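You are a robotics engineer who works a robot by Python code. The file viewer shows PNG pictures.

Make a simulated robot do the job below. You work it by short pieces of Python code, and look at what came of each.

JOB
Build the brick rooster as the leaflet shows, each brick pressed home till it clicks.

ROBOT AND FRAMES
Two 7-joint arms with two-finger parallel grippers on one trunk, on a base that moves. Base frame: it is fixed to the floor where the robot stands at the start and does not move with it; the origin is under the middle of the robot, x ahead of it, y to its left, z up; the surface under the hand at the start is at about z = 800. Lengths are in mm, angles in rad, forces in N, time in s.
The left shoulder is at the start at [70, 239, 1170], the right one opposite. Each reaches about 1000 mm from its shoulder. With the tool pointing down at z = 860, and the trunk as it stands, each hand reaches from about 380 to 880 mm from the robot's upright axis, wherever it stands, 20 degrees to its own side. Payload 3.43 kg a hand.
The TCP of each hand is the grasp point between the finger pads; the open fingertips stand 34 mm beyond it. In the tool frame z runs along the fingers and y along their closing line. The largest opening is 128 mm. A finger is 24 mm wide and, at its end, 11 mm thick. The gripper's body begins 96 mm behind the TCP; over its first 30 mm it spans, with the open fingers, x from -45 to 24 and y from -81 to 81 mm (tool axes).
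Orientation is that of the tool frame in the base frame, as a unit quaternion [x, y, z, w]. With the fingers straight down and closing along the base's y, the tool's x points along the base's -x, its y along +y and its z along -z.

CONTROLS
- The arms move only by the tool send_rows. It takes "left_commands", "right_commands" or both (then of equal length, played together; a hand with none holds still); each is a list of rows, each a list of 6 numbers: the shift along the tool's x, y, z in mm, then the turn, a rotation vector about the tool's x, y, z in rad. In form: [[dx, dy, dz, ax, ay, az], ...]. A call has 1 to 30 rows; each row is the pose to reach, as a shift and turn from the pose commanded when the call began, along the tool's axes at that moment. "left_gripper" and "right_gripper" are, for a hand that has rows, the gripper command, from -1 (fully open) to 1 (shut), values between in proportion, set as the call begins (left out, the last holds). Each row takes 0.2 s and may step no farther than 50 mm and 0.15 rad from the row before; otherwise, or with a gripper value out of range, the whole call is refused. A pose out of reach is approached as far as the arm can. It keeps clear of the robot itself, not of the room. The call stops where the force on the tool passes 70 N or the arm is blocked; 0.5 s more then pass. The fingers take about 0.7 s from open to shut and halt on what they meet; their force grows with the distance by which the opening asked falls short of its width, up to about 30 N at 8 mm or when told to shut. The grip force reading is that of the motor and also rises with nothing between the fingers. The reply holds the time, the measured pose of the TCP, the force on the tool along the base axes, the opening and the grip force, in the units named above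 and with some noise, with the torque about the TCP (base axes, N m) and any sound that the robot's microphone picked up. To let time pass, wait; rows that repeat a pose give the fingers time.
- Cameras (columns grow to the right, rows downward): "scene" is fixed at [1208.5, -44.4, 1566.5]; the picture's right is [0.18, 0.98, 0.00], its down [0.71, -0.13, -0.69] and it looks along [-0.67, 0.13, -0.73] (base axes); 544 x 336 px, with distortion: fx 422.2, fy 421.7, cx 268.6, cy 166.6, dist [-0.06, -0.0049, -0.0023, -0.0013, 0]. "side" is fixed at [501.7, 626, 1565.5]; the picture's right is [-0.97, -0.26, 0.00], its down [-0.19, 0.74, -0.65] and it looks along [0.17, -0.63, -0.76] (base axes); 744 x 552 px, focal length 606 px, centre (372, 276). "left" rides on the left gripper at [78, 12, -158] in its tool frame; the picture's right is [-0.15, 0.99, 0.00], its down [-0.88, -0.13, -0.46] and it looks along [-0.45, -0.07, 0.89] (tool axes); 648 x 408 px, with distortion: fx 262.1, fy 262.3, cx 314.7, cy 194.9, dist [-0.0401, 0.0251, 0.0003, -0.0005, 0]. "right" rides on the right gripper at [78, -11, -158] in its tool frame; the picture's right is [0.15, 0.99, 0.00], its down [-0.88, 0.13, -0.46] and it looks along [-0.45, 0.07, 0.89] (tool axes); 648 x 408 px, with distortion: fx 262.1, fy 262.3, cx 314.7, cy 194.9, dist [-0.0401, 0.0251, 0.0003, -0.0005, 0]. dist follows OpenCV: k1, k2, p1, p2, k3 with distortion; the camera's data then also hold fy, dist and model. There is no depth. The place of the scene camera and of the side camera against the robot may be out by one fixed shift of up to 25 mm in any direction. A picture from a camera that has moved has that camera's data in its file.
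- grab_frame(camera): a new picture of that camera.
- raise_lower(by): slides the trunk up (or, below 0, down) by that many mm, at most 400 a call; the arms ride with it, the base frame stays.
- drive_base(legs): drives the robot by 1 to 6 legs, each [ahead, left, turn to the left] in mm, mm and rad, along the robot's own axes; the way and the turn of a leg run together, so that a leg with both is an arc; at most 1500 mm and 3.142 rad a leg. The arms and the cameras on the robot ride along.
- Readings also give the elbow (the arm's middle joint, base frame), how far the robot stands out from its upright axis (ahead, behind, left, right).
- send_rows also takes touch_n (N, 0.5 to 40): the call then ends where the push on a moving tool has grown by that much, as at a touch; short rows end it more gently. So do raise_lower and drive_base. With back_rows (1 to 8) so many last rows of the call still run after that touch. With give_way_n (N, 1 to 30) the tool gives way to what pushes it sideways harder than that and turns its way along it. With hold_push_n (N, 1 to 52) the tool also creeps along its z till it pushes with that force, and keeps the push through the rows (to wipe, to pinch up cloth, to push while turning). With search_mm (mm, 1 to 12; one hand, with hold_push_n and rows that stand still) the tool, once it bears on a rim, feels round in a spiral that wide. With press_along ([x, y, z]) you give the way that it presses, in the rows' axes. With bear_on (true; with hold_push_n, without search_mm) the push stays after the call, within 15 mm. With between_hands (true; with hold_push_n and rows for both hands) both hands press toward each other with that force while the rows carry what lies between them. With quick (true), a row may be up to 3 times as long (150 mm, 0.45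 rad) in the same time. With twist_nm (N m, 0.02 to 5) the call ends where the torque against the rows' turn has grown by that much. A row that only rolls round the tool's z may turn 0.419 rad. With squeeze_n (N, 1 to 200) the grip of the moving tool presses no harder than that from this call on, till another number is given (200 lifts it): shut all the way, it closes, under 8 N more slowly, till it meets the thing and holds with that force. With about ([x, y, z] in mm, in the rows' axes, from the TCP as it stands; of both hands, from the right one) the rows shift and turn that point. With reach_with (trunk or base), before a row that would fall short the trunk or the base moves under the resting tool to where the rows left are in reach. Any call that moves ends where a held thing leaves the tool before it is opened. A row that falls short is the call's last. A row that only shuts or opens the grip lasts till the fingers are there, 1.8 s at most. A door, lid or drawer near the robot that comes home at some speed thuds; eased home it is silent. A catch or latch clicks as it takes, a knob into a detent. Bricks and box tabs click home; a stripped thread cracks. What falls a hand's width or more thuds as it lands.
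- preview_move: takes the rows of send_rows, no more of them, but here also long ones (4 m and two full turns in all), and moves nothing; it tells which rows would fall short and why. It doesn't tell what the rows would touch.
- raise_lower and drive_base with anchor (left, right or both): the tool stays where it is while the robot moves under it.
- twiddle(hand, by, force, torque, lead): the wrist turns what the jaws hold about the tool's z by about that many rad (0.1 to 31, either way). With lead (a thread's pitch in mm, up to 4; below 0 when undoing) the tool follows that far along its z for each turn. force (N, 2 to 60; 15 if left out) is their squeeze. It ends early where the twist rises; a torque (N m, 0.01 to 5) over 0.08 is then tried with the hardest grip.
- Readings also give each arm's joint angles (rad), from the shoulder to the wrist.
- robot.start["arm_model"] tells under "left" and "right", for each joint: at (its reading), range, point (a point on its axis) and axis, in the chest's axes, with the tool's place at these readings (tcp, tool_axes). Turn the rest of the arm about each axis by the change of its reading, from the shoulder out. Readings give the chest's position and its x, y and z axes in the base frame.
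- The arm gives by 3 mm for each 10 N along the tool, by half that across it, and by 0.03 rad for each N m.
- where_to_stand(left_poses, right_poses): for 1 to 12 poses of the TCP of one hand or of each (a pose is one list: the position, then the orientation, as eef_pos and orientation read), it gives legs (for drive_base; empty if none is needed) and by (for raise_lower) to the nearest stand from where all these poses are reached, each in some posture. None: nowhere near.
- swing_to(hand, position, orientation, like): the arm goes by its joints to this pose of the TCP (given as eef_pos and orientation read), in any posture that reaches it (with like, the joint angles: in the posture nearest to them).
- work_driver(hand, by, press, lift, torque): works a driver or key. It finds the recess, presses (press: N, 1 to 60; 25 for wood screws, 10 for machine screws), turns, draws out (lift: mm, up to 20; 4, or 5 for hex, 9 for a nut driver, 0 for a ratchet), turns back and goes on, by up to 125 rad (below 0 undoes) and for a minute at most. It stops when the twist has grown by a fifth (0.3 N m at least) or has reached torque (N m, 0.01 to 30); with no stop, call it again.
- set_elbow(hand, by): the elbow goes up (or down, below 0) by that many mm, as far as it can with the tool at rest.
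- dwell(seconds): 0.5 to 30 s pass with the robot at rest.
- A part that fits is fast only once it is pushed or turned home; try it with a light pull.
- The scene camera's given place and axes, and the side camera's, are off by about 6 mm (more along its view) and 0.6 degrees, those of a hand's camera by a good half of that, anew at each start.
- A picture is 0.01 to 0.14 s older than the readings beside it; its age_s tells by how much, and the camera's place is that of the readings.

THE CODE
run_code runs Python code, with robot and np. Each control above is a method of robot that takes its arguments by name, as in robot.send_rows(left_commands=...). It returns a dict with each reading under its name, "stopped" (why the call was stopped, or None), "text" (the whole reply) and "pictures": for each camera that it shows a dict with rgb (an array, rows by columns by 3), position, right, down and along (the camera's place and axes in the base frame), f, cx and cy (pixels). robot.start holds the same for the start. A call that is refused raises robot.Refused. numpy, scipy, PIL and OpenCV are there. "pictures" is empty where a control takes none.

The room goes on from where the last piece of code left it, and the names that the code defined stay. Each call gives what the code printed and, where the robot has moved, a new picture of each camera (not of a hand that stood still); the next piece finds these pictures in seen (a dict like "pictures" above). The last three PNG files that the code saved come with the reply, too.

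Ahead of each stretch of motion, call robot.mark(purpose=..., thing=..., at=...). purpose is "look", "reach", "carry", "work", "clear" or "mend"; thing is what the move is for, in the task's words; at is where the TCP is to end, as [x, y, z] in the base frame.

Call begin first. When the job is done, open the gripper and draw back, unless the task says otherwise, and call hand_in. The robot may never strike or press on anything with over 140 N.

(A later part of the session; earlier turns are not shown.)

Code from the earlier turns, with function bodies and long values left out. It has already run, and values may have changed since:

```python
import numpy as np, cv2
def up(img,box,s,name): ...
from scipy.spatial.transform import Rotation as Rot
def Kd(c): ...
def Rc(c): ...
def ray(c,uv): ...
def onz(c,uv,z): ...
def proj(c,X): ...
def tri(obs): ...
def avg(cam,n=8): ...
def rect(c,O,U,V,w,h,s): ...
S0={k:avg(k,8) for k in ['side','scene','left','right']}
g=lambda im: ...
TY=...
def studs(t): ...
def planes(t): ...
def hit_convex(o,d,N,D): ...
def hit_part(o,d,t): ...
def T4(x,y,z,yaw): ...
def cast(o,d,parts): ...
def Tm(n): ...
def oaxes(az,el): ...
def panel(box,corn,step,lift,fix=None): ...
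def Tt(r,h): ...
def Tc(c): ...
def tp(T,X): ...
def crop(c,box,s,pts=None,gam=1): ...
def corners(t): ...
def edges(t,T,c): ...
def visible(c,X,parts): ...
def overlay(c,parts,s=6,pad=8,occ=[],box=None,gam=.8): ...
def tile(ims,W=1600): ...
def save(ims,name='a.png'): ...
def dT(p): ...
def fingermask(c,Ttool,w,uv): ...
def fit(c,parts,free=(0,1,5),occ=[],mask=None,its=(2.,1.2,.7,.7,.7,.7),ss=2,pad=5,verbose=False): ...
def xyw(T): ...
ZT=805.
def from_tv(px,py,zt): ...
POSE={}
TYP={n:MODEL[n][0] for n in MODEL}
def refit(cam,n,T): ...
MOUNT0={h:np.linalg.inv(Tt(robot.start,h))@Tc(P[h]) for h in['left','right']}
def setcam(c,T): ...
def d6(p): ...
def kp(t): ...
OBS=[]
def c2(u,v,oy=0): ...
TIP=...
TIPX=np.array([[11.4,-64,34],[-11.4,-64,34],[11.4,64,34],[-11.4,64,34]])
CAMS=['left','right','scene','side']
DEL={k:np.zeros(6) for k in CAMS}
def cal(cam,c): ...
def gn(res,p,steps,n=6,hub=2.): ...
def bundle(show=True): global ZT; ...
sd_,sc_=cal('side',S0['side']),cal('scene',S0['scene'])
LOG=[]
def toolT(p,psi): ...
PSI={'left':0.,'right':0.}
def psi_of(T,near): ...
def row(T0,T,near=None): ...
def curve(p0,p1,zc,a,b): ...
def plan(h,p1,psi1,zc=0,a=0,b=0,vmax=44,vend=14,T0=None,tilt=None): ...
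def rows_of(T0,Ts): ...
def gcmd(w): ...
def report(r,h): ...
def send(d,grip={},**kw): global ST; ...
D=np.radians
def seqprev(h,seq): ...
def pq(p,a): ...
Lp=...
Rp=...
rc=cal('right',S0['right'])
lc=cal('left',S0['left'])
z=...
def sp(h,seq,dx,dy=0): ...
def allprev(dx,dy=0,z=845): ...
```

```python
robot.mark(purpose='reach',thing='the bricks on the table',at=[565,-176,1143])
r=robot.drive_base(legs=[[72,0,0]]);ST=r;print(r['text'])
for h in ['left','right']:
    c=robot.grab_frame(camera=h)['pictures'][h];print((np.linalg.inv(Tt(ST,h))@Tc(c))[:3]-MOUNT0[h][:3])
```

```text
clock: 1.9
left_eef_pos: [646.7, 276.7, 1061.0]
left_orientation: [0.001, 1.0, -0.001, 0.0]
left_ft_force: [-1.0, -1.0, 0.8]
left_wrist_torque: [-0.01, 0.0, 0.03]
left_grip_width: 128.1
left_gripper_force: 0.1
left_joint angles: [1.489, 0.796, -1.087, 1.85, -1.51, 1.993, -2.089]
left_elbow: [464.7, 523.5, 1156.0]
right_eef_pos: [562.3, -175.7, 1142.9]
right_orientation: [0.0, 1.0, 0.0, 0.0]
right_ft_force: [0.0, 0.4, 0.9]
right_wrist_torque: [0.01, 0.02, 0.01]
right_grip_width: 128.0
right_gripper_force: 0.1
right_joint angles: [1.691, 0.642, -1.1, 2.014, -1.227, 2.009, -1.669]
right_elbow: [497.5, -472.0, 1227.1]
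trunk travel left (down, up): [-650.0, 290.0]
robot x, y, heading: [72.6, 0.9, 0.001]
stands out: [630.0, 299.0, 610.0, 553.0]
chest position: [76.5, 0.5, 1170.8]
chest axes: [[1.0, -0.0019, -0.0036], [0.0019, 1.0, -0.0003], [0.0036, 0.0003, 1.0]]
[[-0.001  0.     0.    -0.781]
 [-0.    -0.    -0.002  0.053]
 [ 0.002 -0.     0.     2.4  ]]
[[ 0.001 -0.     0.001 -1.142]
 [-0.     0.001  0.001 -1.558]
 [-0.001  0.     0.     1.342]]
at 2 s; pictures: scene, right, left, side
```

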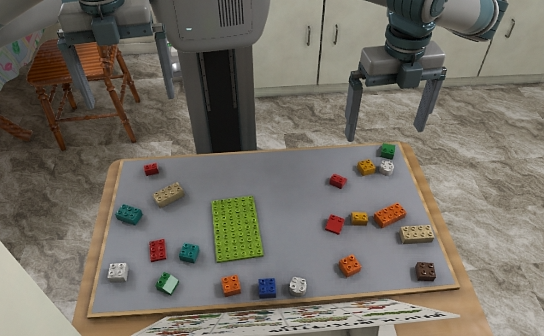

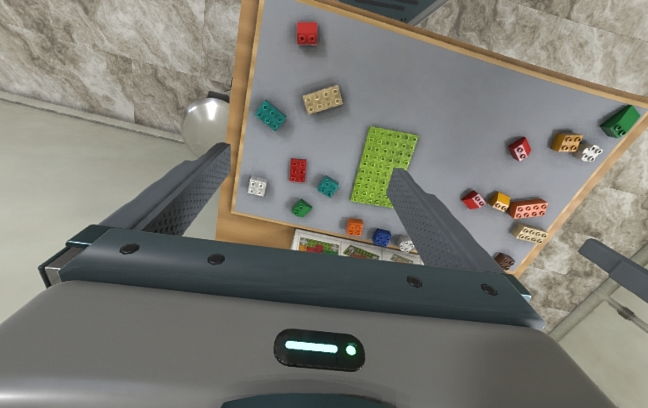

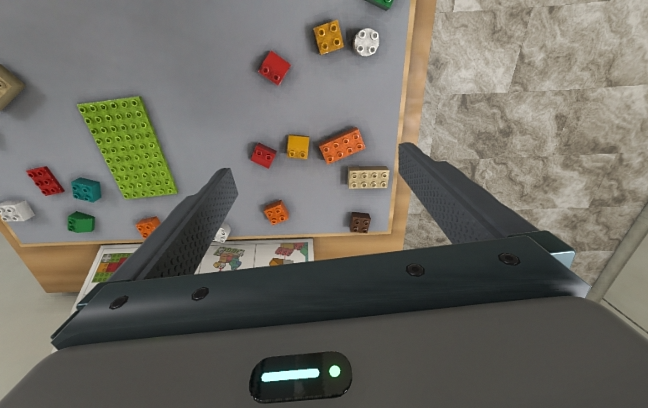

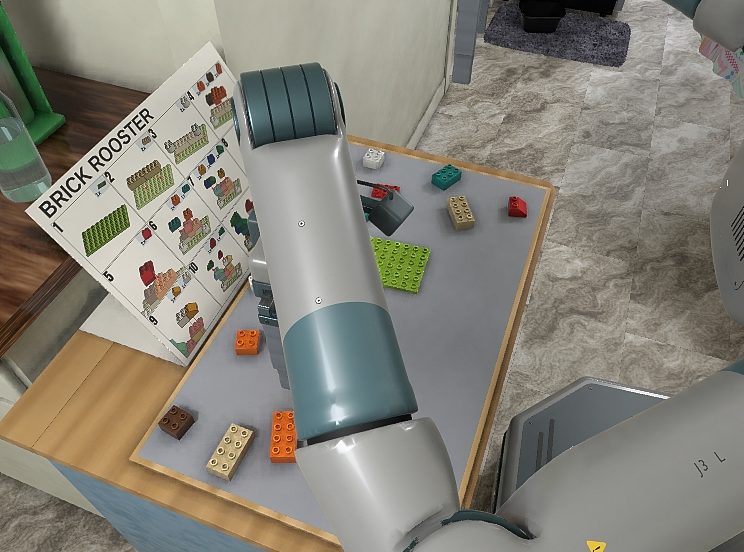

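```python
MS={h:[MOUNT0[h]] for h in['left','right']}
def raw(c): return {k:v for k,v in c.items() if k!='rgb'}
def addobs(cam,c,names,mask=None,its=(1.5,1.0,.7,.7,.7),ss=2,keep=True,w=1.):
    cc=cal(cam,c);ims=[]
    for n in names:
        t=TYP[n];T,e,st=fit(cc,[(t,POSE[n])],ss=ss,its=its,mask=mask);print(cam,n,xyw(T)-xyw(POSE[n]),round(e,3),round(st,2))
        if keep: OBS.append((cam,raw(c),n,proj(cc,tp(T,kp(t))),w))
        ims.append(overlay(cc,[(t,T)],4,4))
    return ims
S1={h:avg(h,4) for h in ['left','right']}
for h in S1: print(S1[h]['position']-S0[h]['position'],Rot.from_matrix(Tc(S1[h])[:3,:3]@Tc(S0[h])[:3,:3].T).as_rotvec()*1000);MS[h].append(np.linalg.inv(Tt(ST,h))@Tc(S1[h]))
ims=addobs('left',S1['left'],['tanB','or24','beak','wingB','wingF','yel','rdA','orA','brown','teal2','rplate','gs2','base'],ss=3)
ims+=addobs('right',S1['right'],['tanA','comb','teal3','rplate','teal2','white','gs2','orB','blue','wingF','yel','or24','gs3'],ss=3)
save(ims)
```

```text
[72.   0.8 -1.2] [-1.703  0.242 -3.39 ]
[70.5 -1.2 -1.3] [ 0.908 -1.349 -0.906]
left tanB [-0.89  0.73  0.    0.2 ] 0.055 0.14
left or24 [-0.73  0.8   0.   -0.21] 0.053 0.01
left beak [-0.51  1.07  0.   -0.19] 0.056 0.01
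left wingB [-0.54  1.3   0.    0.06] 0.039 0.03
left wingF [-0.2   1.05  0.    0.51] 0.031 0.02
left yel [-0.1   0.96  0.   -0.32] 0.062 0.03
left rdA [0.08 0.74 0.   0.27] 0.047 0.01
left orA [-1.26  1.21  0.    0.24] 0.051 0.08
left brown [-0.78  0.52  0.    0.56] 0.055 0.02
left teal2 [-0.95  2.34  0.   -0.47] 0.048 0.01
left rplate [-1.08  2.36  0.    0.18] 0.043 0.02
left gs2 [-1.01  2.25  0.   -0.82] 0.033 0.03
left base [ 0.93  0.83  0.   -0.04] 0.068 0.01
right tanA [-0.2   0.43  0.    0.33] 0.035 0.04
right comb [ 0.34  0.23  0.   -0.01] 0.03 0.03
right teal3 [-0.34  0.65  0.    0.16] 0.029 0.02
right rplate [-0.76  0.33  0.   -0.04] 0.039 0.03
right teal2 [-0.63  0.06  0.    0.36] 0.028 0.17
right white [-0.58  0.5   0.    1.42] 0.035 0.15
right gs2 [-0.09  0.73  0.   -1.12] 0.031 0.03
right orB [-0.77  0.8   0.    2.03] 0.075 0.06
right blue [-0.45  0.04  0.    0.36] 0.08 0.08
right wingF [-0.12 -0.25  0.   -0.04] 0.043 0.01
right yel [-0.11 -0.8   0.   -0.93] 0.077 0.05
right or24 [-1.09 -0.95  0.   -0.32] 0.083 0.05
right gs3 [ 0.65 -0.82  0.   -0.9 ] 0.05 0.01
at 2 s; pictures: a.png
```

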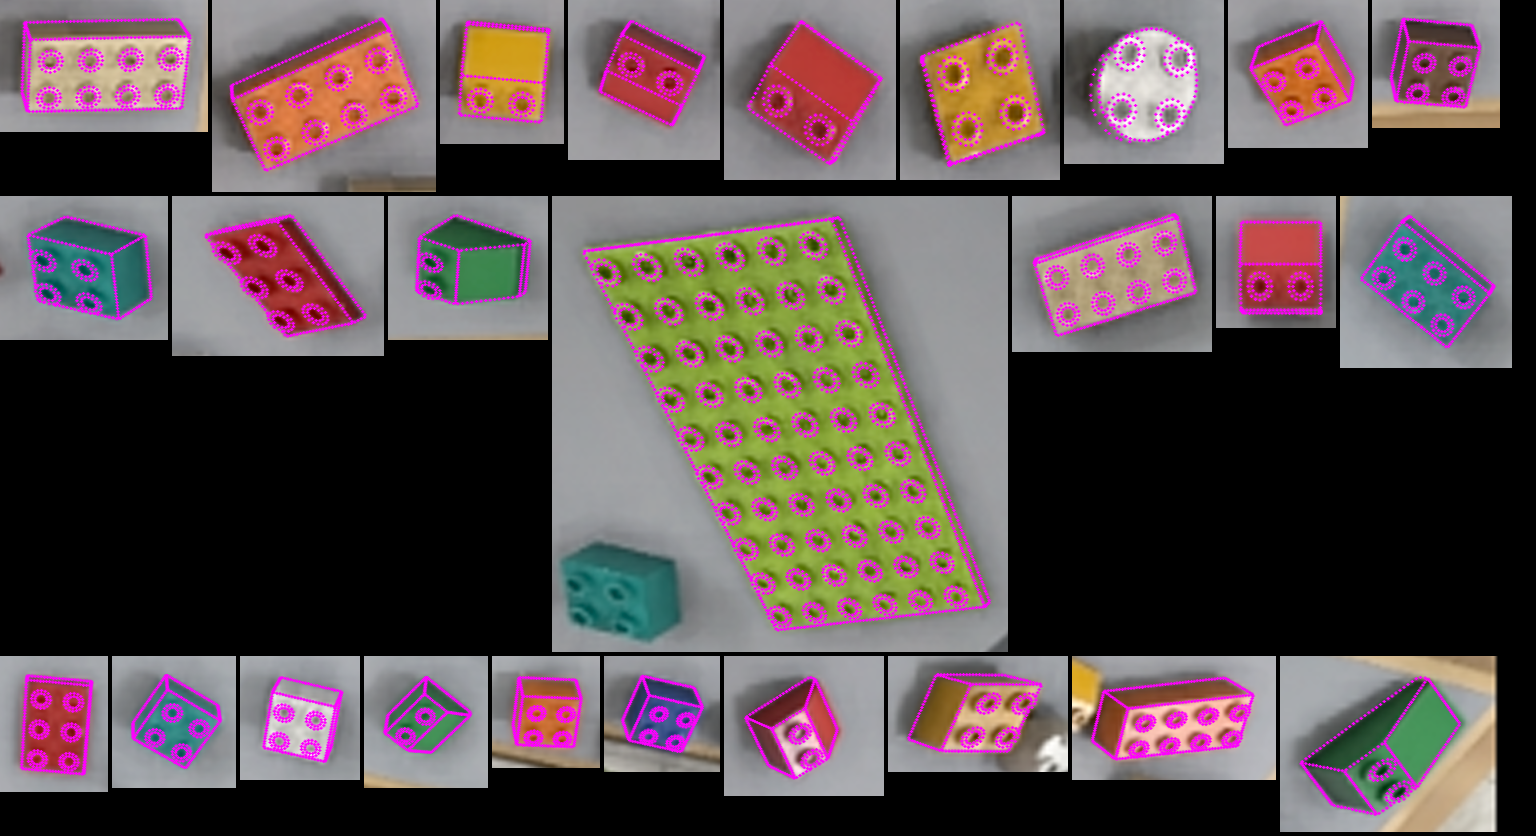

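```python
def meanT(Ts,w=None):
    T=np.eye(4);T[:3,3]=np.average([t[:3,3] for t in Ts],0,w);T[:3,:3]=Rot.from_matrix(np.array([t[:3,:3] for t in Ts])).mean(w).as_matrix();return T
MTRUE={h:MOUNT0[h]@d6(DEL[h]) for h in MS}     # camera in the tool frame, from the fingertips
def M0(h): return meanT(MS[h])
EST={h:meanT([Tt(ST,h),Tc(S1[h])@np.linalg.inv(M0(h))]) for h in MS}
def meas(r,h):
    T=Tt(r,h)
    c=r['pictures'].get(h) if r.get('pictures') else None
    if c is None: c=robot.grab_frame(camera=h)['pictures'][h]
    MS[h].append(np.linalg.inv(T)@Tc(c));return meanT([T,Tc(c)@np.linalg.inv(M0(h))])
def plan2(h,p1,psi1,**k): return plan(h,p1,psi1,T0=EST[h],**k)
def send(d,grip={},gain=.4,**kw):
    global ST
    n=max(len(v) for v in d.values());args={}
    for h,Ts in d.items():
        Ts=list(Ts)+[Ts[-1]]*(n-len(Ts));args[h+'_commands']=rows_of(EST[h],Ts)
        if h in grip: args[h+'_gripper']=grip[h]
    r=robot.send_rows(**args,**kw);ST=r;LOG.append(r['text'])
    for h,Ts in d.items():
        for T in Ts: PSI[h]=psi_of(T,PSI[h])
        m=meas(r,h);e=m[:3,3]-Ts[-1][:3,3];er=Rot.from_matrix(m[:3,:3]@Ts[-1][:3,:3].T).as_rotvec()
        odd=r['stopped'] is not None or np.abs(e).max()>3 or 'hold_push_n' in kw
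        EST[h]=m if odd else meanT([Ts[-1],m],[1-gain,gain])
        PSI[h]=psi_of(EST[h],PSI[h]);report(r,h);print('    rows',n,'meas-aim',e.round(1),(er*1000).round(1),'est',EST[h][:3,3].round(1),'j',r[h+'_joint angles'])
    return r
def yaw(T): return np.arctan2(T[1,0],T[0,0])
TIPZ=7.
def gpose(n,psi_near,off=0.,tip=TIPZ,sym=np.pi):
    T=POSE[n];a=yaw(T);psi=a+sym*np.round((D(psi_near)-a)/sym);p=tp(T,[off,0,0]);p[2]=ZT+tip+34;return p,psi
pr,ar=gpose('tanA',-65);pl,al=gpose('tanB',83)
robot.mark(purpose='reach',thing='tan 2x4 bricks',at=[float(x) for x in pr])
Tr=plan2('right',pr+[0,0,40],ar,b=25,vend=22);Tl=plan2('left',pl+[0,0,40],al,b=25,vend=22);print(len(Tr),len(Tl))
r=send({'right':Tr,'left':Tl},{'right':gcmd(48),'left':gcmd(48)})
```

```text
11 13
t=5.8 right pos [ 541.4 -165.8  887.4] psi -65.09 zaxis [-1.7  1.1] F [-0.5, -0.4, 0.5] M [0.0, -0.01, 0.0] w 48.2 0.1 stopped None
    ["left joints allow a turn about the tool's z of: [1.92, -4.014]", "right joints allow a turn about the tool's z of: [3.491, -2.443]"]
    rows 13 meas-aim [-1.4 -0.9  2.4] [ 0.9  1.3 -2.2] est [ 542.6 -165.4  886.4] j [1.45, 0.726, -1.587, 2.225, -1.703, 1.548, -0.504]
t=5.8 left pos [754.5 347.5 885.9] psi 82.71 zaxis [0. 0.] F [0.3, -0.1, 0.0] M [0.03, -0.01, -0.01] w 47.8 0.1 stopped None
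    ["left joints allow a turn about the tool's z of: [1.92, -4.014]", "right joints allow a turn about the tool's z of: [3.491, -2.443]"]
    rows 13 meas-aim [-2.6 -1.5 -0.1] [-0.  -0.5  0.1] est [755.2 348.1 885.4] j [1.368, 0.794, -1.377, 1.447, -1.721, 1.597, -1.061]
at 6 s; pictures: scene, right, left, side
```

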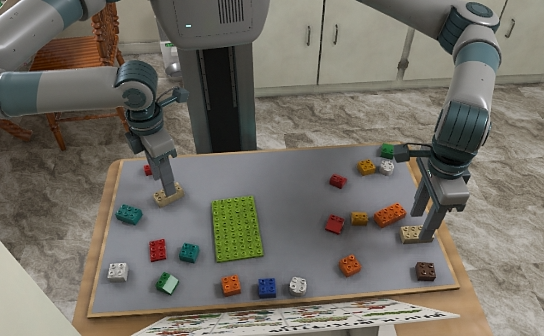

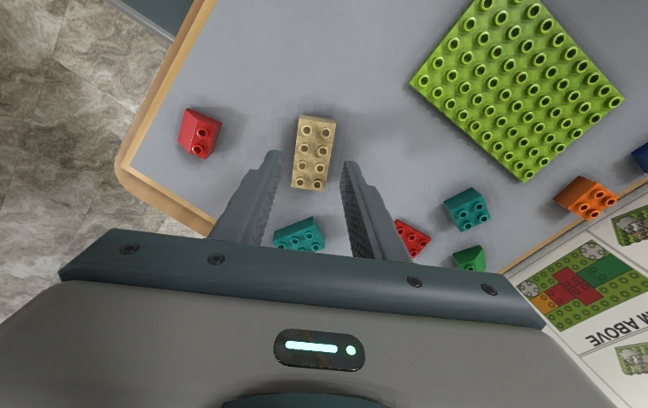

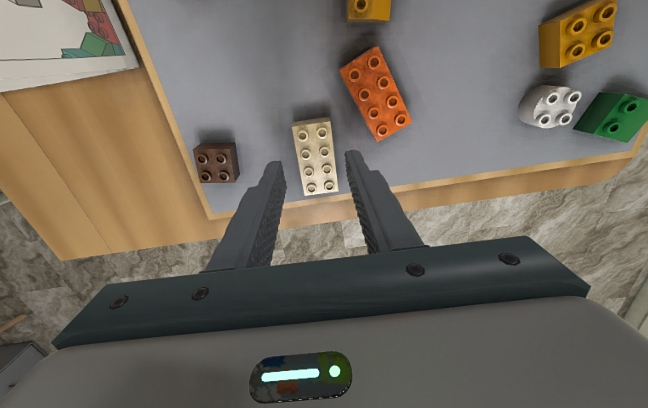

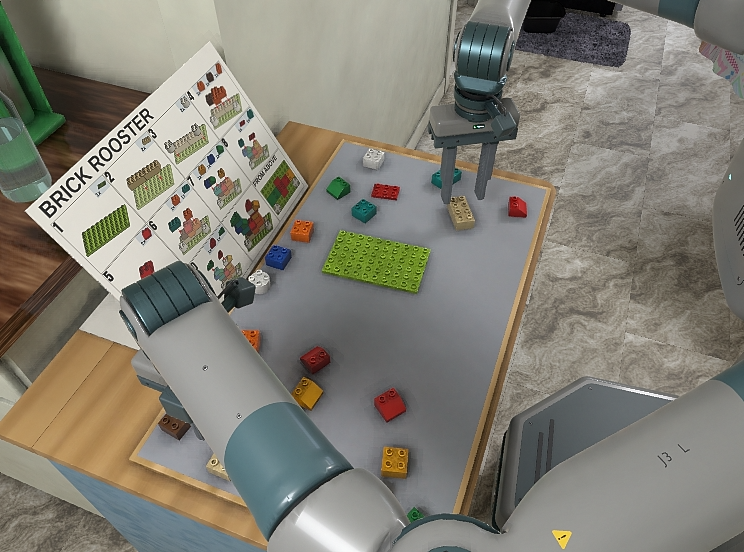

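```python
def camat(h,c,T=None): return setcam(c,(EST[h] if T is None else T)@MTRUE[h])
def shot(h,n=4): return camat(h,avg(h,n))
VIEWS=[]  # dict(cam, T (tool estimate, or camera for fixed), obs {name: uv})
def oldview(cam,c0,Ttool):
    ob={o[2]:o[3] for o in OBS if o[0]==cam and np.allclose(o[1]['position'],c0['position'])};VIEWS.append(dict(cam=cam,c=raw(c0),T=Ttool,obs=ob))
for h in MS:
    oldview(h,S0[h],meanT([Tt(robot.start,h),Tc(S0[h])@np.linalg.inv(M0(h))]))
    oldview(h,S1[h],meanT([Tc(S1[h])@np.linalg.inv(MS[h][1]),Tc(S1[h])@np.linalg.inv(M0(h))]))
for k in ['scene','side']: oldview(k,S0[k],Tc(S0[k]));MTRUE[k]=d6(DEL[k])
def newview(h,c,names,its=(2,1.2,.7,.7,.7),s=4,keep=True):
    mask=fingermask(c,EST[h],ST[h+'_grip_width'],None) if h in EST else None;ims=[];ob={}
    for n in names:
        t=TYP[n];T,e,st=fit(c,[(t,POSE[n])],its=its,mask=mask);print(h,n,xyw(T)-xyw(POSE[n]),round(e,3),round(st,2))
        ob[n]=proj(c,tp(T,kp(t)));ims.append(overlay(c,[(t,T)],s,4))
    if keep: VIEWS.append(dict(cam=h,c=raw(c),T=EST[h].copy() if h in EST else Tc(S0[h]),obs=ob))
    return ims
S2={h:shot(h) for h in MS}
ims=newview('left',S2['left'],['tanB','or24','brown','rdA','yel'],s=5)+newview('right',S2['right'],['tanA','comb','teal2','orB','base'])
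save(ims)
save([crop(S2['left'],(180,30,430,220),6,gam=.8)],'b.png')
```

```text
left tanB [-1.8   2.12  0.   -0.03] 0.08 0.13
left or24 [-2.1   0.98  0.   -0.06] 0.086 0.18
left brown [-1.16  2.32  0.    0.11] 0.068 0.02
left rdA [-1.64  1.19  0.   -2.9 ] 0.125 0.27
left yel [-1.87  0.59  0.   -0.17] 0.118 0.24
right tanA [-0.81  0.28  0.    0.12] 0.056 0.01
right comb [-0.5  -0.4   0.    0.37] 0.042 0.05
right teal2 [-1.16  0.62  0.    0.25] 0.042 0.01
right orB [-2.04  0.74  0.    0.66] 0.075 0.0
right base [1.17 0.95 0.   0.02] 0.076 0.04
at 6 s; pictures: a.png, b.png
```

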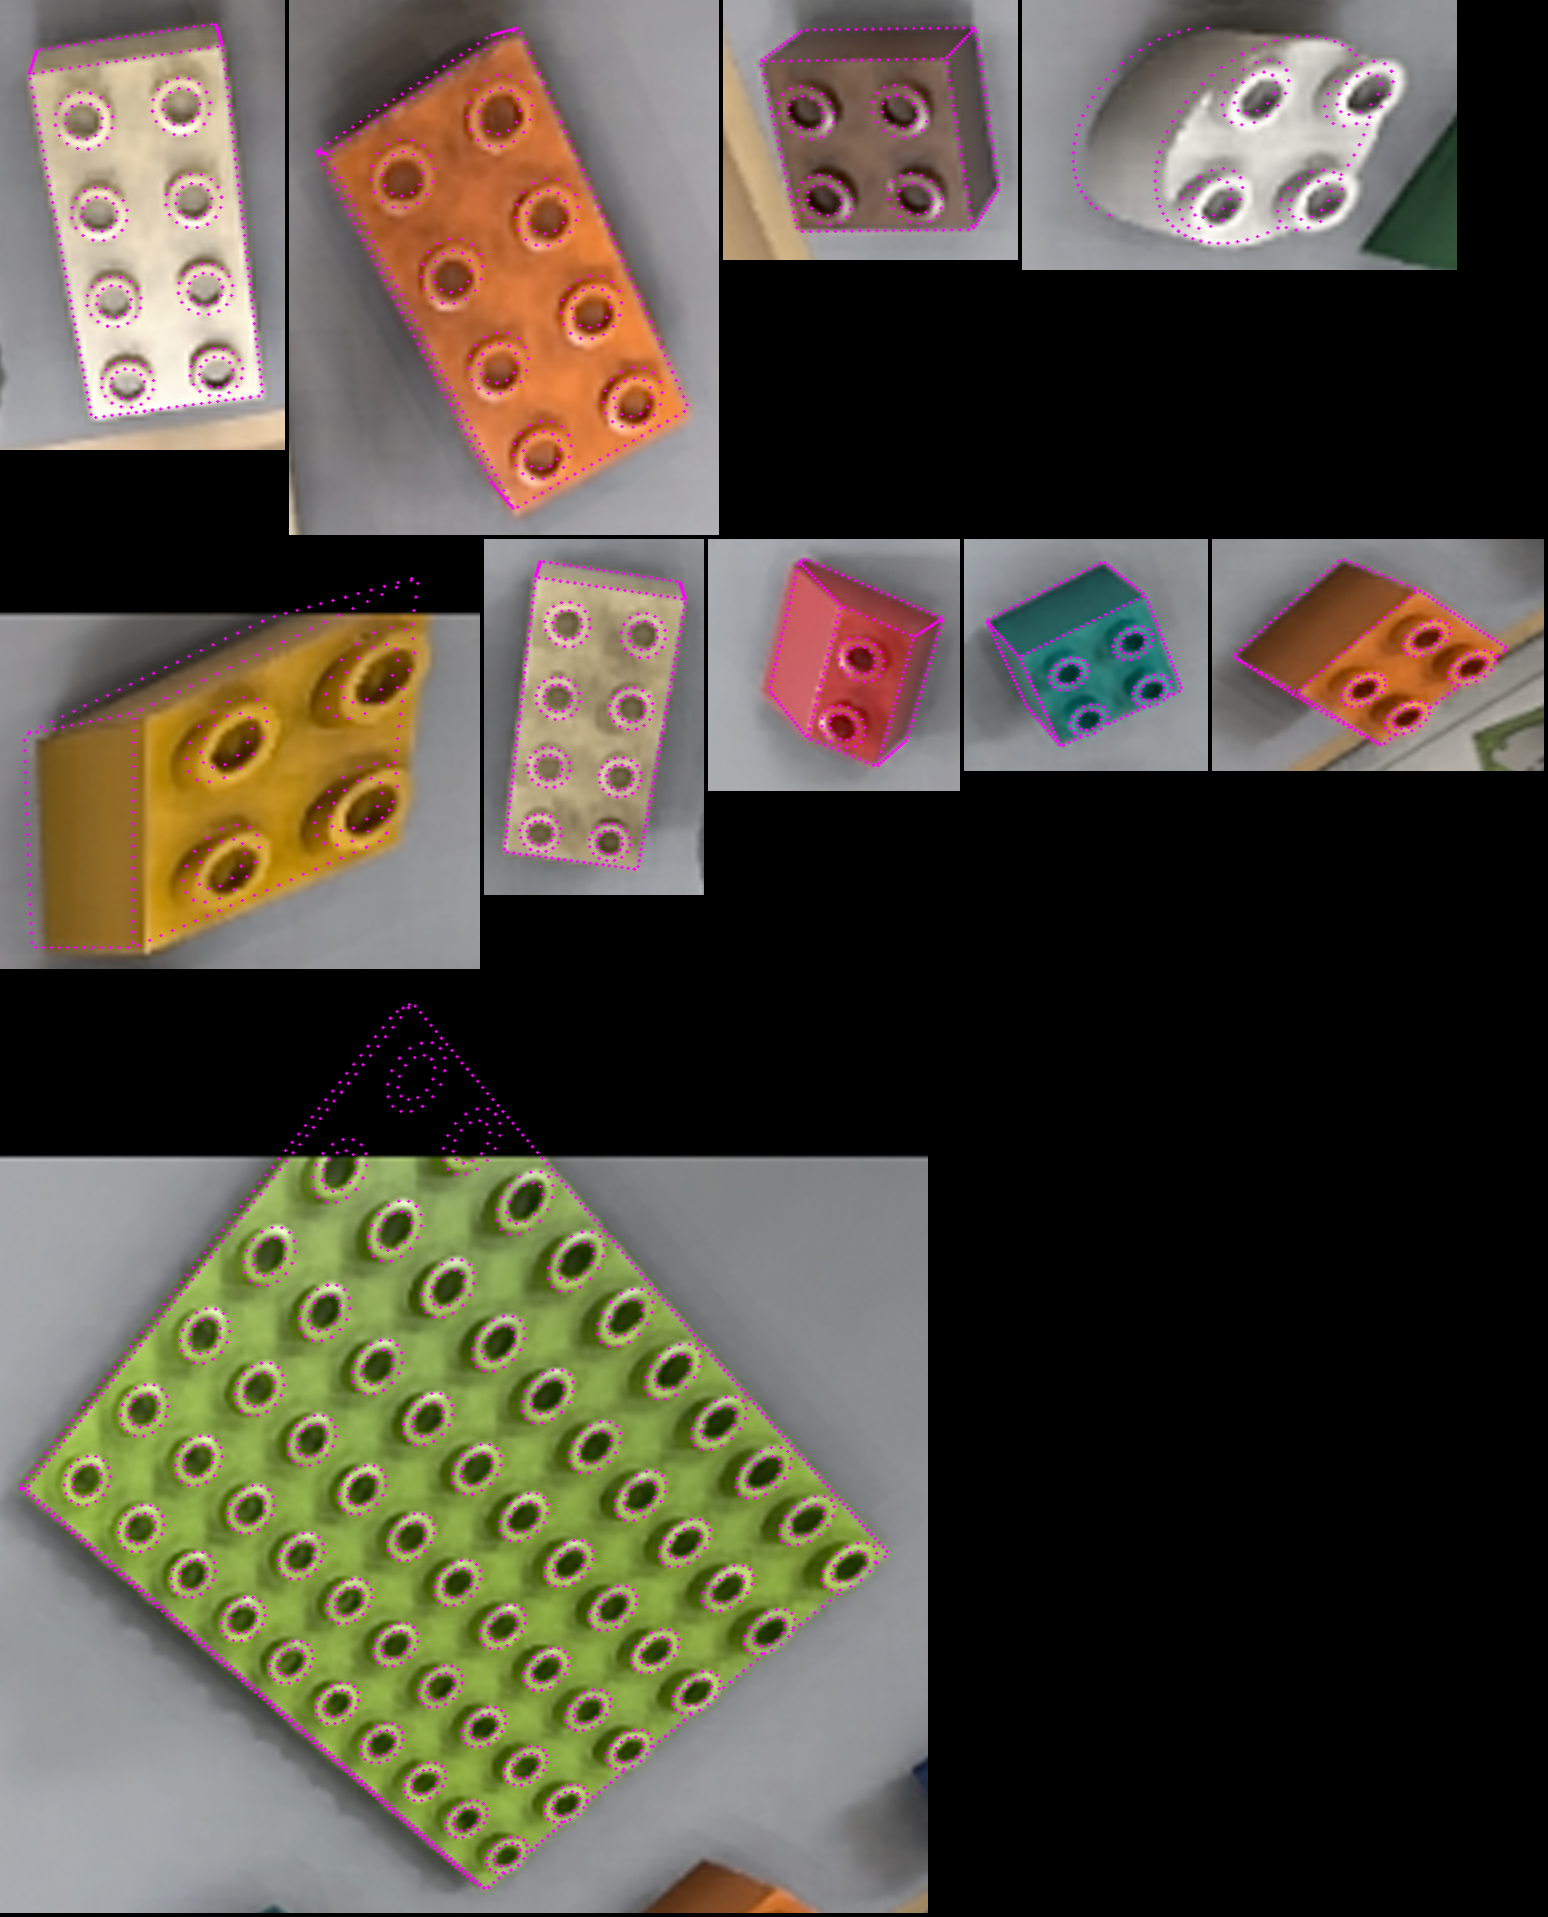

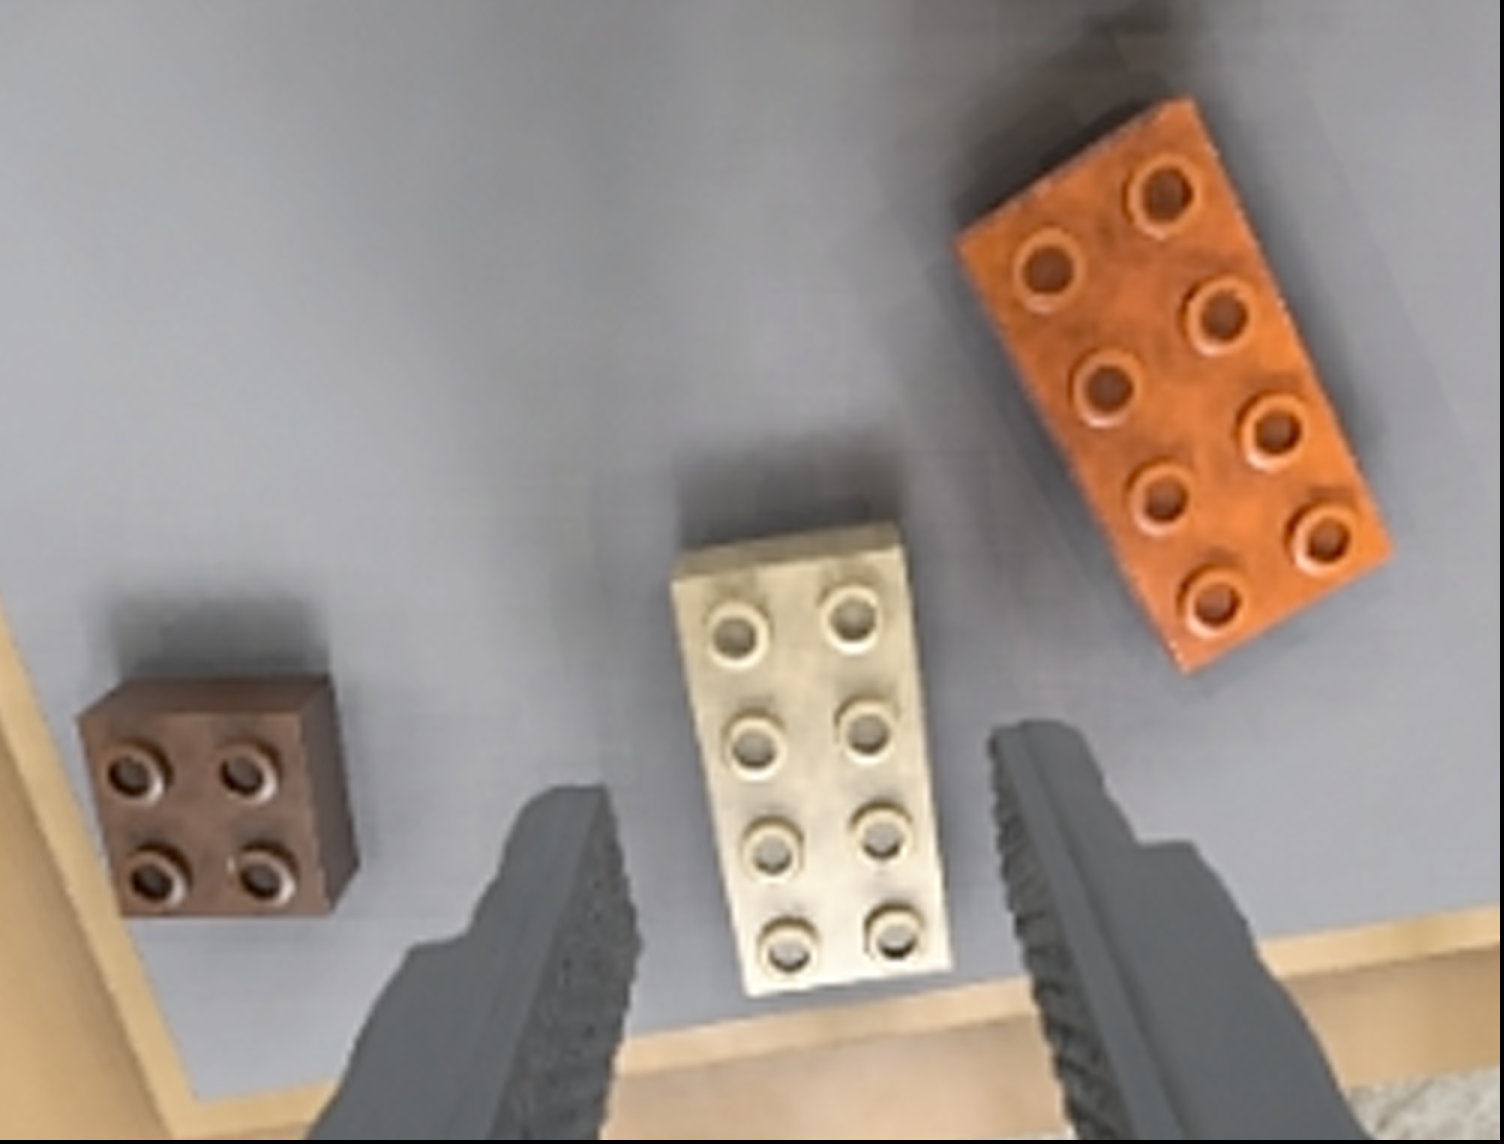

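```python
def cfit(c,parts,free=(0,1,5),occ=[],mask=None,coarse=True,ss=2,tol=.05,nmax=6):
    T=parts[0][1];rel=[(t,np.linalg.inv(T)@U) for t,U in parts]
    for k in range(nmax):
        its=(3,2.5,2,1.3) if (k==0 and coarse) else (1.,.7,.7)
        Tp=T;T,e,st=fit(c,[(t,T@R) for t,R in rel],free,occ,mask,its,ss,pad=8 if k==0 else 5)
        if (k>0 or not coarse) and st<tol and np.abs(T-Tp).max()<.3: break
    return T,e,st
c=S2['left'];T,e,st=cfit(c,[('2x2',T4(-3.5,1,0,0)@POSE['yel'])]);print(xyw(T)-xyw(POSE['yel']),e,st);Ty=T
for SH in (3.6,4.2,4.6,5.0):
    for SR,SI in ((4.7,3.0),):
        print(SH,SR,SI,fit(c,[('2x2',Ty)],its=(.7,.7),ss=3)[1])
SH=4.5
for SR,SI in ((4.5,2.8),(4.7,2.8),(4.7,3.2),(4.9,3.0)): print(SH,SR,SI,fit(c,[('2x2',Ty)],its=(.7,.7),ss=3)[1])
SR,SI=4.7,3.0
for hb in (3.2,4.8,6.4,8.):
    TY['base']=(10,6,hb,'b');T=T4(1,1,4.8-hb,0)@POSE['base'];T,e,st=fit(S1['left'] and cal('left',S1['left']),[('base',T)],free=(0,1,2,5),its=(.7,.7,.7),ss=2);print(hb,xyw(T),e)
```

```text
[-3.59  1.93  0.    0.02] 0.07025497277761213 0.005181398890136719
3.6 4.7 3.0 0.08148082296070035
4.2 4.7 3.0 0.07048188571705843
4.6 4.7 3.0 0.06918277395552984
5.0 4.7 3.0 0.07265063611170638
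4.5 4.5 2.8 0.07161780590376884
4.5 4.7 2.8 0.06972418837142948
4.5 4.7 3.2 0.07087783024149132
4.5 4.9 3.0 0.06945540609238195
3.2 [658.12 -23.43 805.74  -1.66] 0.06969668383587939
4.8 [658.14 -23.5  804.08  -1.67] 0.06916952825469316
6.4 [658.15 -23.55 802.48  -1.67] 0.06907055190836776
8.0 [658.16 -23.58 800.85  -1.67] 0.06927837028123904
at 6 s; pictures: none, as the robot has not moved
```

```python
SH,SR,SI=4.5,4.8,2.9;TY['base']=(10,6,4.8,'b')
VIEWS=VIEWS[:-2]
def newview(h,c,names,s=4,keep=True,init={}):
    mask=fingermask(c,EST[h],ST[h+'_grip_width'],None) if h in EST else None;ims=[];ob={}
    for n in names:
        t=TYP[n];T,e,st=cfit(c,[(t,init.get(n,POSE[n]))],mask=mask,free=(0,1,2,5) if n=='base' else (0,1,5),coarse=n!='base');print(h,n,xyw(T)-xyw(POSE[n]),round(e,3),round(st,2))
        ob[n]=proj(c,tp(T,kp(t)));ims.append(overlay(c,[(t,T)],s,4))
    if keep: VIEWS.append(dict(cam=h,c=raw(c),T=EST[h].copy() if h in EST else Tc(S0[h]),obs=ob))
    return ims
ims=newview('left',S2['left'],['tanB','or24','brown','rdA','yel'],init={n:T4(-3,2,0,0)@POSE[n] for n in['rdA','yel','or24']})+newview('right',S2['right'],['tanA','comb','teal2','orB','base'],s=3,init={'base':T4(1.2,1,0,0)@POSE['base']})
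save(ims)
MPRI={h:M0(h) for h in MS};MPRI.update(scene=np.eye(4),side=np.eye(4));ZB=ZT
def bundle2(show=True):
    global ZT,ZB
    names=sorted({n for v in VIEWS for n in v['obs']});hv=[i for i,v in enumerate(VIEWS) if v['cam'] in MS];o1=26+3*len(names)
    def lg(T): return np.r_[T[:3,3],Rot.from_matrix(T[:3,:3]).as_rotvec()]
    p0=np.r_[np.concatenate([lg(np.linalg.inv(MPRI[k])@MTRUE[k]) for k in CAMS]),ZT,ZB,np.concatenate([[POSE[n][0,3],POSE[n][1,3],yaw(POSE[n])] for n in names]),np.zeros(6*len(hv))]
    def res(p,parts=False):
        M={k:MPRI[k]@d6(p[6*i:6*i+6]) for i,k in enumerate(CAMS)};B={n:tp(T4(p[26+3*i],p[27+3*i],p[25] if n=='base' else p[24],p[28+3*i]),kp(TYP[n])) for i,n in enumerate(names)};R=[]
        for i,v in enumerate(VIEWS):
            T=v['T']
            if i in hv: k=o1+6*hv.index(i);T=T@d6(p[k:k+6])
            R.append((proj(setcam(v['c'],T@M[v['cam']]),np.vstack([B[n] for n in v['obs']]))-np.vstack(list(v['obs'].values()))).ravel()/.25)
        for h in TIP: R.append((proj(setcam(S0[h],M[h]),TIPX)-TIP[h]).ravel()/.6)
        for i,k in enumerate(CAMS): R.append(p[6*i:6*i+6]/(np.r_[[2.5]*3,[.005]*3] if i<2 else np.r_[[15]*3,[.01]*3]))
        R.append(p[o1:]/np.tile([.7]*3+[.001]*3,len(hv)))
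        return R if parts else np.concatenate(R)
    p,sd=gn(res,p0,np.full(len(p0),1e-4),4)
    for i,k in enumerate(CAMS): MTRUE[k]=MPRI[k]@d6(p[6*i:6*i+6]);print(k,p[6*i:6*i+3],p[6*i+3:6*i+6]*1000,'sd',sd[6*i:6*i+3],sd[6*i+3:6*i+6]*1000)
    ZT,ZB=p[24:26];print('ZT,ZB',ZT,ZB,sd[24:26])
    for i,n in enumerate(names): POSE[n]=T4(p[26+3*i],p[27+3*i],ZB if n=='base' else ZT,p[28+3*i])
    R=res(p,True);print([(v['cam'],round(float(np.sqrt((r**2).mean())*.25),2)) for v,r in zip(VIEWS,R)]);print([r*.6 for r in R[len(VIEWS):len(VIEWS)+2]])
    for j,i in enumerate(hv): VIEWS[i]['Tadj']=VIEWS[i]['T']@d6(p[o1+6*j:o1+6*j+6]);print(VIEWS[i]['cam'],(VIEWS[i]['Tadj']-VIEWS[i]['T'])[:3,3],p[o1+6*j+3:o1+6*j+6]*1000)
bundle2()
for n in POSE: print(n,xyw(POSE[n]))
```

```text
left tanB [-1.76  2.28  0.    0.  ] 0.073 0.01
left or24 [-2.21  2.13  0.    0.1 ] 0.061 0.02
left brown [-1.14  2.3   0.    0.03] 0.067 0.03
left rdA [-3.13  2.29  0.    0.37] 0.073 0.02
left yel [-3.47  1.92  0.    0.14] 0.069 0.02
right tanA [-0.84  0.36  0.    0.15] 0.056 0.01
right comb [-0.42 -0.33  0.    0.64] 0.043 0.03
right teal2 [-1.32  0.63  0.    0.1 ] 0.041 0.04
right orB [-2.31  0.71  0.    0.64] 0.072 0.03
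right base [ 0.59  0.66  0.79 -0.04] 0.071 0.04
left [0.037 1.371 4.544] [-0.039  5.669 -0.86 ] sd [0.299 0.367 0.542] [1.354 0.969 1.177]
right [3.218 3.529 0.287] [ 4.009 -0.611 -1.998] sd [0.329 0.377 0.566] [1.312 1.026 1.142]
scene [-3.378 -4.525 11.916] [ 2.163 -6.173  5.901] sd [1.215 1.15  0.701] [1.07  1.238 0.884]
side [8.816 4.693 2.28 ] [-4.678 -0.585  0.425] sd [1.919 1.304 0.945] [1.265 2.096 1.515]
ZT,ZB 804.7480946695308 806.3966598574757 [0.624 0.624]
[('left', 0.14), ('left', 0.07), ('right', 0.08), ('right', 0.11), ('scene', 0.14), ('side', 0.13), ('left', 0.13), ('right', 0.09)]
[array([-0.019, -0.388,  0.106,  0.521, -0.526, -0.259, -0.072,  0.978]), array([ 1.015, -0.231,  0.259,  0.948, -0.111, -0.367,  0.056, -0.102])]
left [-0.671  2.079 -0.179] [-0.121  0.347  0.003]
left [-0.229  0.699  0.224] [-0.282  0.113 -0.455]
right [-0.151 -0.715 -0.051] [ 0.063  0.325 -0.622]
right [ 0.106 -1.254  0.402] [ 0.517  0.011 -0.711]
left [ 0.997 -0.267 -0.624] [ 0.145 -0.322  0.208]
right [-0.007  0.11   0.25 ] [-0.27  -0.041  1.528]
brown [842.82 330.77 804.75 -15.15]
orA [799.51 186.77 804.75  15.35]
rdB [825.03  74.45 804.75 -21.54]
tanB [755.46 350.24 804.75  82.69]
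or24 [695.69 312.95 804.75 106.36]
beak [687.48 244.76 804.75 166.26]
wingB [695.6  186.65 804.75 -35.95]
wingF [572.28 232.58 804.75 137.67]
yel [547.14 310.43 804.75   8.8 ]
rdA [559.51 358.8  804.75 -13.56]
gs3 [497.68 387.48 804.75 149.81]
blue [815.94  15.74 804.75  -6.55]
orB [797.32 -51.64 804.75   4.34]
gs2 [ 769.89 -173.12  804.75   56.71]
teal2 [ 707.99 -126.7   804.75  -24.  ]
rplate [ 684.74 -192.16  804.75    3.22]
white [ 728.08 -270.2   804.75   -6.99]
teal3 [ 583.15 -253.29  804.75   58.22]
tanA [ 542.37 -164.64  804.75  115.23]
comb [ 445.62 -205.59  804.75 -171.32]
base [657.77 -23.35 806.4   -1.61]
at 6 s; pictures: a.png
```

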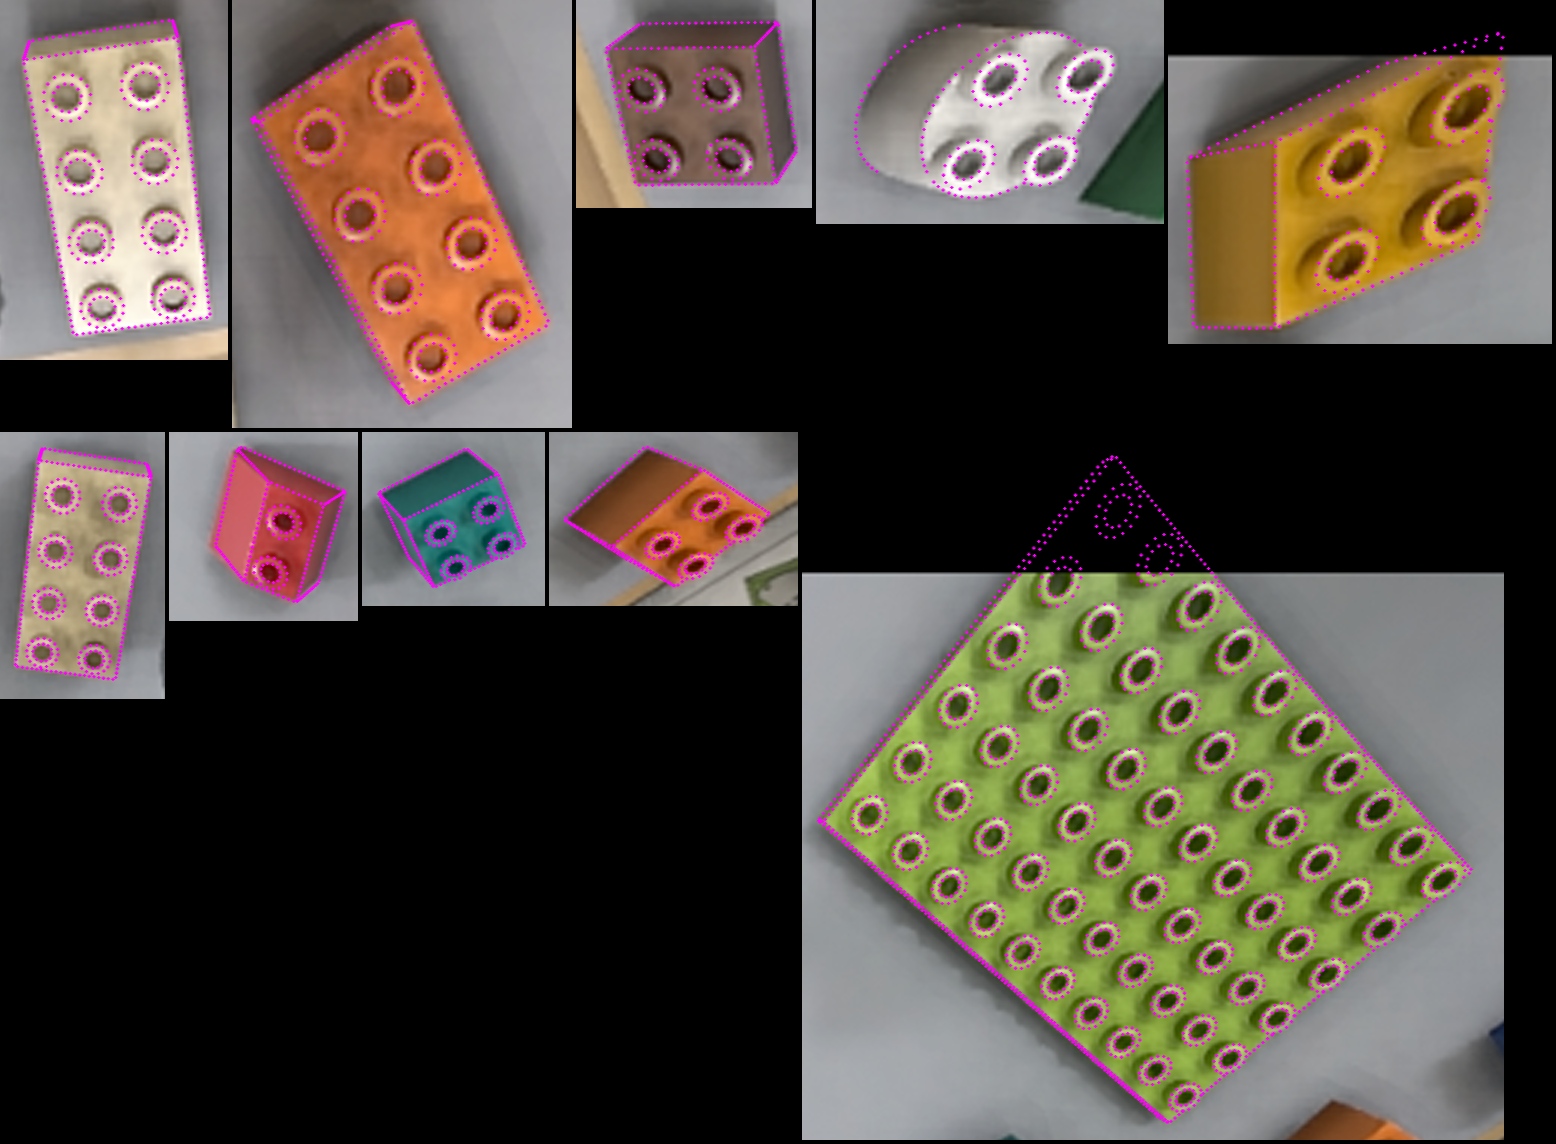

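```python
TY['base']=(10,6,6.4,'b');POSE['base'][2,3]=ZT
EST['left']=VIEWS[-2]['Tadj'].copy();EST['right']=VIEWS[-1]['Tadj'].copy()
def fl(p): return [round(float(x),1) for x in p]
def line(h,p1,psi1=None,n=None,v=14):
    T0=EST[h];psi0=psi_of(T0,PSI[h]);psi1=psi0 if psi1 is None else psi1;p1=np.array(p1,float)
    n=n or max(1,int(np.ceil(np.linalg.norm(p1-T0[:3,3])/v)));Ts=[]
    for k in range(1,n+1):
        f=k/n;fz=1-(1-f)**1.4;fx=min(1,2*f);p=T0[:3,3]+(p1-T0[:3,3])*[fx,fx,fz];Ts.append(toolT(p,psi0+(psi1-psi0)*fx))
    return Ts
def grip(h,g,**kw): return send({h:[EST[h].copy()]},{h:g},gain=.25,**kw)
pr,ar=gpose('tanA',-65)
robot.mark(purpose='reach',thing='tan 2x4 brick',at=fl(pr))
r=send({'right':line('right',pr,ar)},gain=.25)
r=grip('right',1.)
c=shot('right');INH={}
def inhand(h,n,c,T0,free=(0,1,5),occ=[],coarse=True):
    mask=fingermask(c,EST[h],31.,None);T,e,st=cfit(c,[(TYP[n],T0)],free=free,mask=mask,coarse=coarse,ss=3,occ=occ)
    G=np.linalg.inv(EST[h])@T;print('in hand',n,'tool xyz',G[:3,3].round(2),'rot',np.degrees(Rot.from_matrix(np.linalg.inv(T0[:3,:3])@T[:3,:3]).as_rotvec()).round(2),'xaxis',G[:3,0],round(e,3),round(st,2));return T,G
T,G=inhand('right','tanA',c,POSE['tanA']);INH['right']=G;print(xyw(T)-xyw(POSE['tanA']))
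save([overlay(c,[('2x4',T)],7,25)])
```

```text
t=7.1 right pos [ 541.9 -165.9  845.6] psi -64.52 zaxis [-3.4  2.1] F [-0.7, -0.5, -0.4] M [0.0, 0.0, -0.01] w 48.2 0.1 stopped None
    ["right joints allow a turn about the tool's z of: [3.665, -2.443]"]
    rows 3 meas-aim [ 0.1 -1.4  0.2] [1.5 3.3 4.1] est [ 542.4 -165.   845.8] j [1.379, 0.721, -1.623, 2.197, -1.794, 1.51, -0.529]
t=7.6 right pos [ 541.9 -165.6  845.6] psi -64.52 zaxis [-4.4  0.4] F [-0.7, 0.7, 0.2] M [0.02, 0.0, 0.04] w 30.9 29.5 stopped None
    ["right joints allow a turn about the tool's z of: [3.665, -2.443]"]
    rows 1 meas-aim [-0.1 -0.8  0.1] [0.1 3.6 3.1] est [ 542.4 -165.2  845.8] j [1.379, 0.719, -1.623, 2.196, -1.794, 1.511, -0.529]
in hand tanA tool xyz [ 0.66  0.21 41.07] rot [0.   0.   0.33] xaxis [ 1.    -0.004  0.001] 0.101 0.02
[-0.17  0.17  0.    0.34]
at 8 s; pictures: scene, right, side, a.png
```

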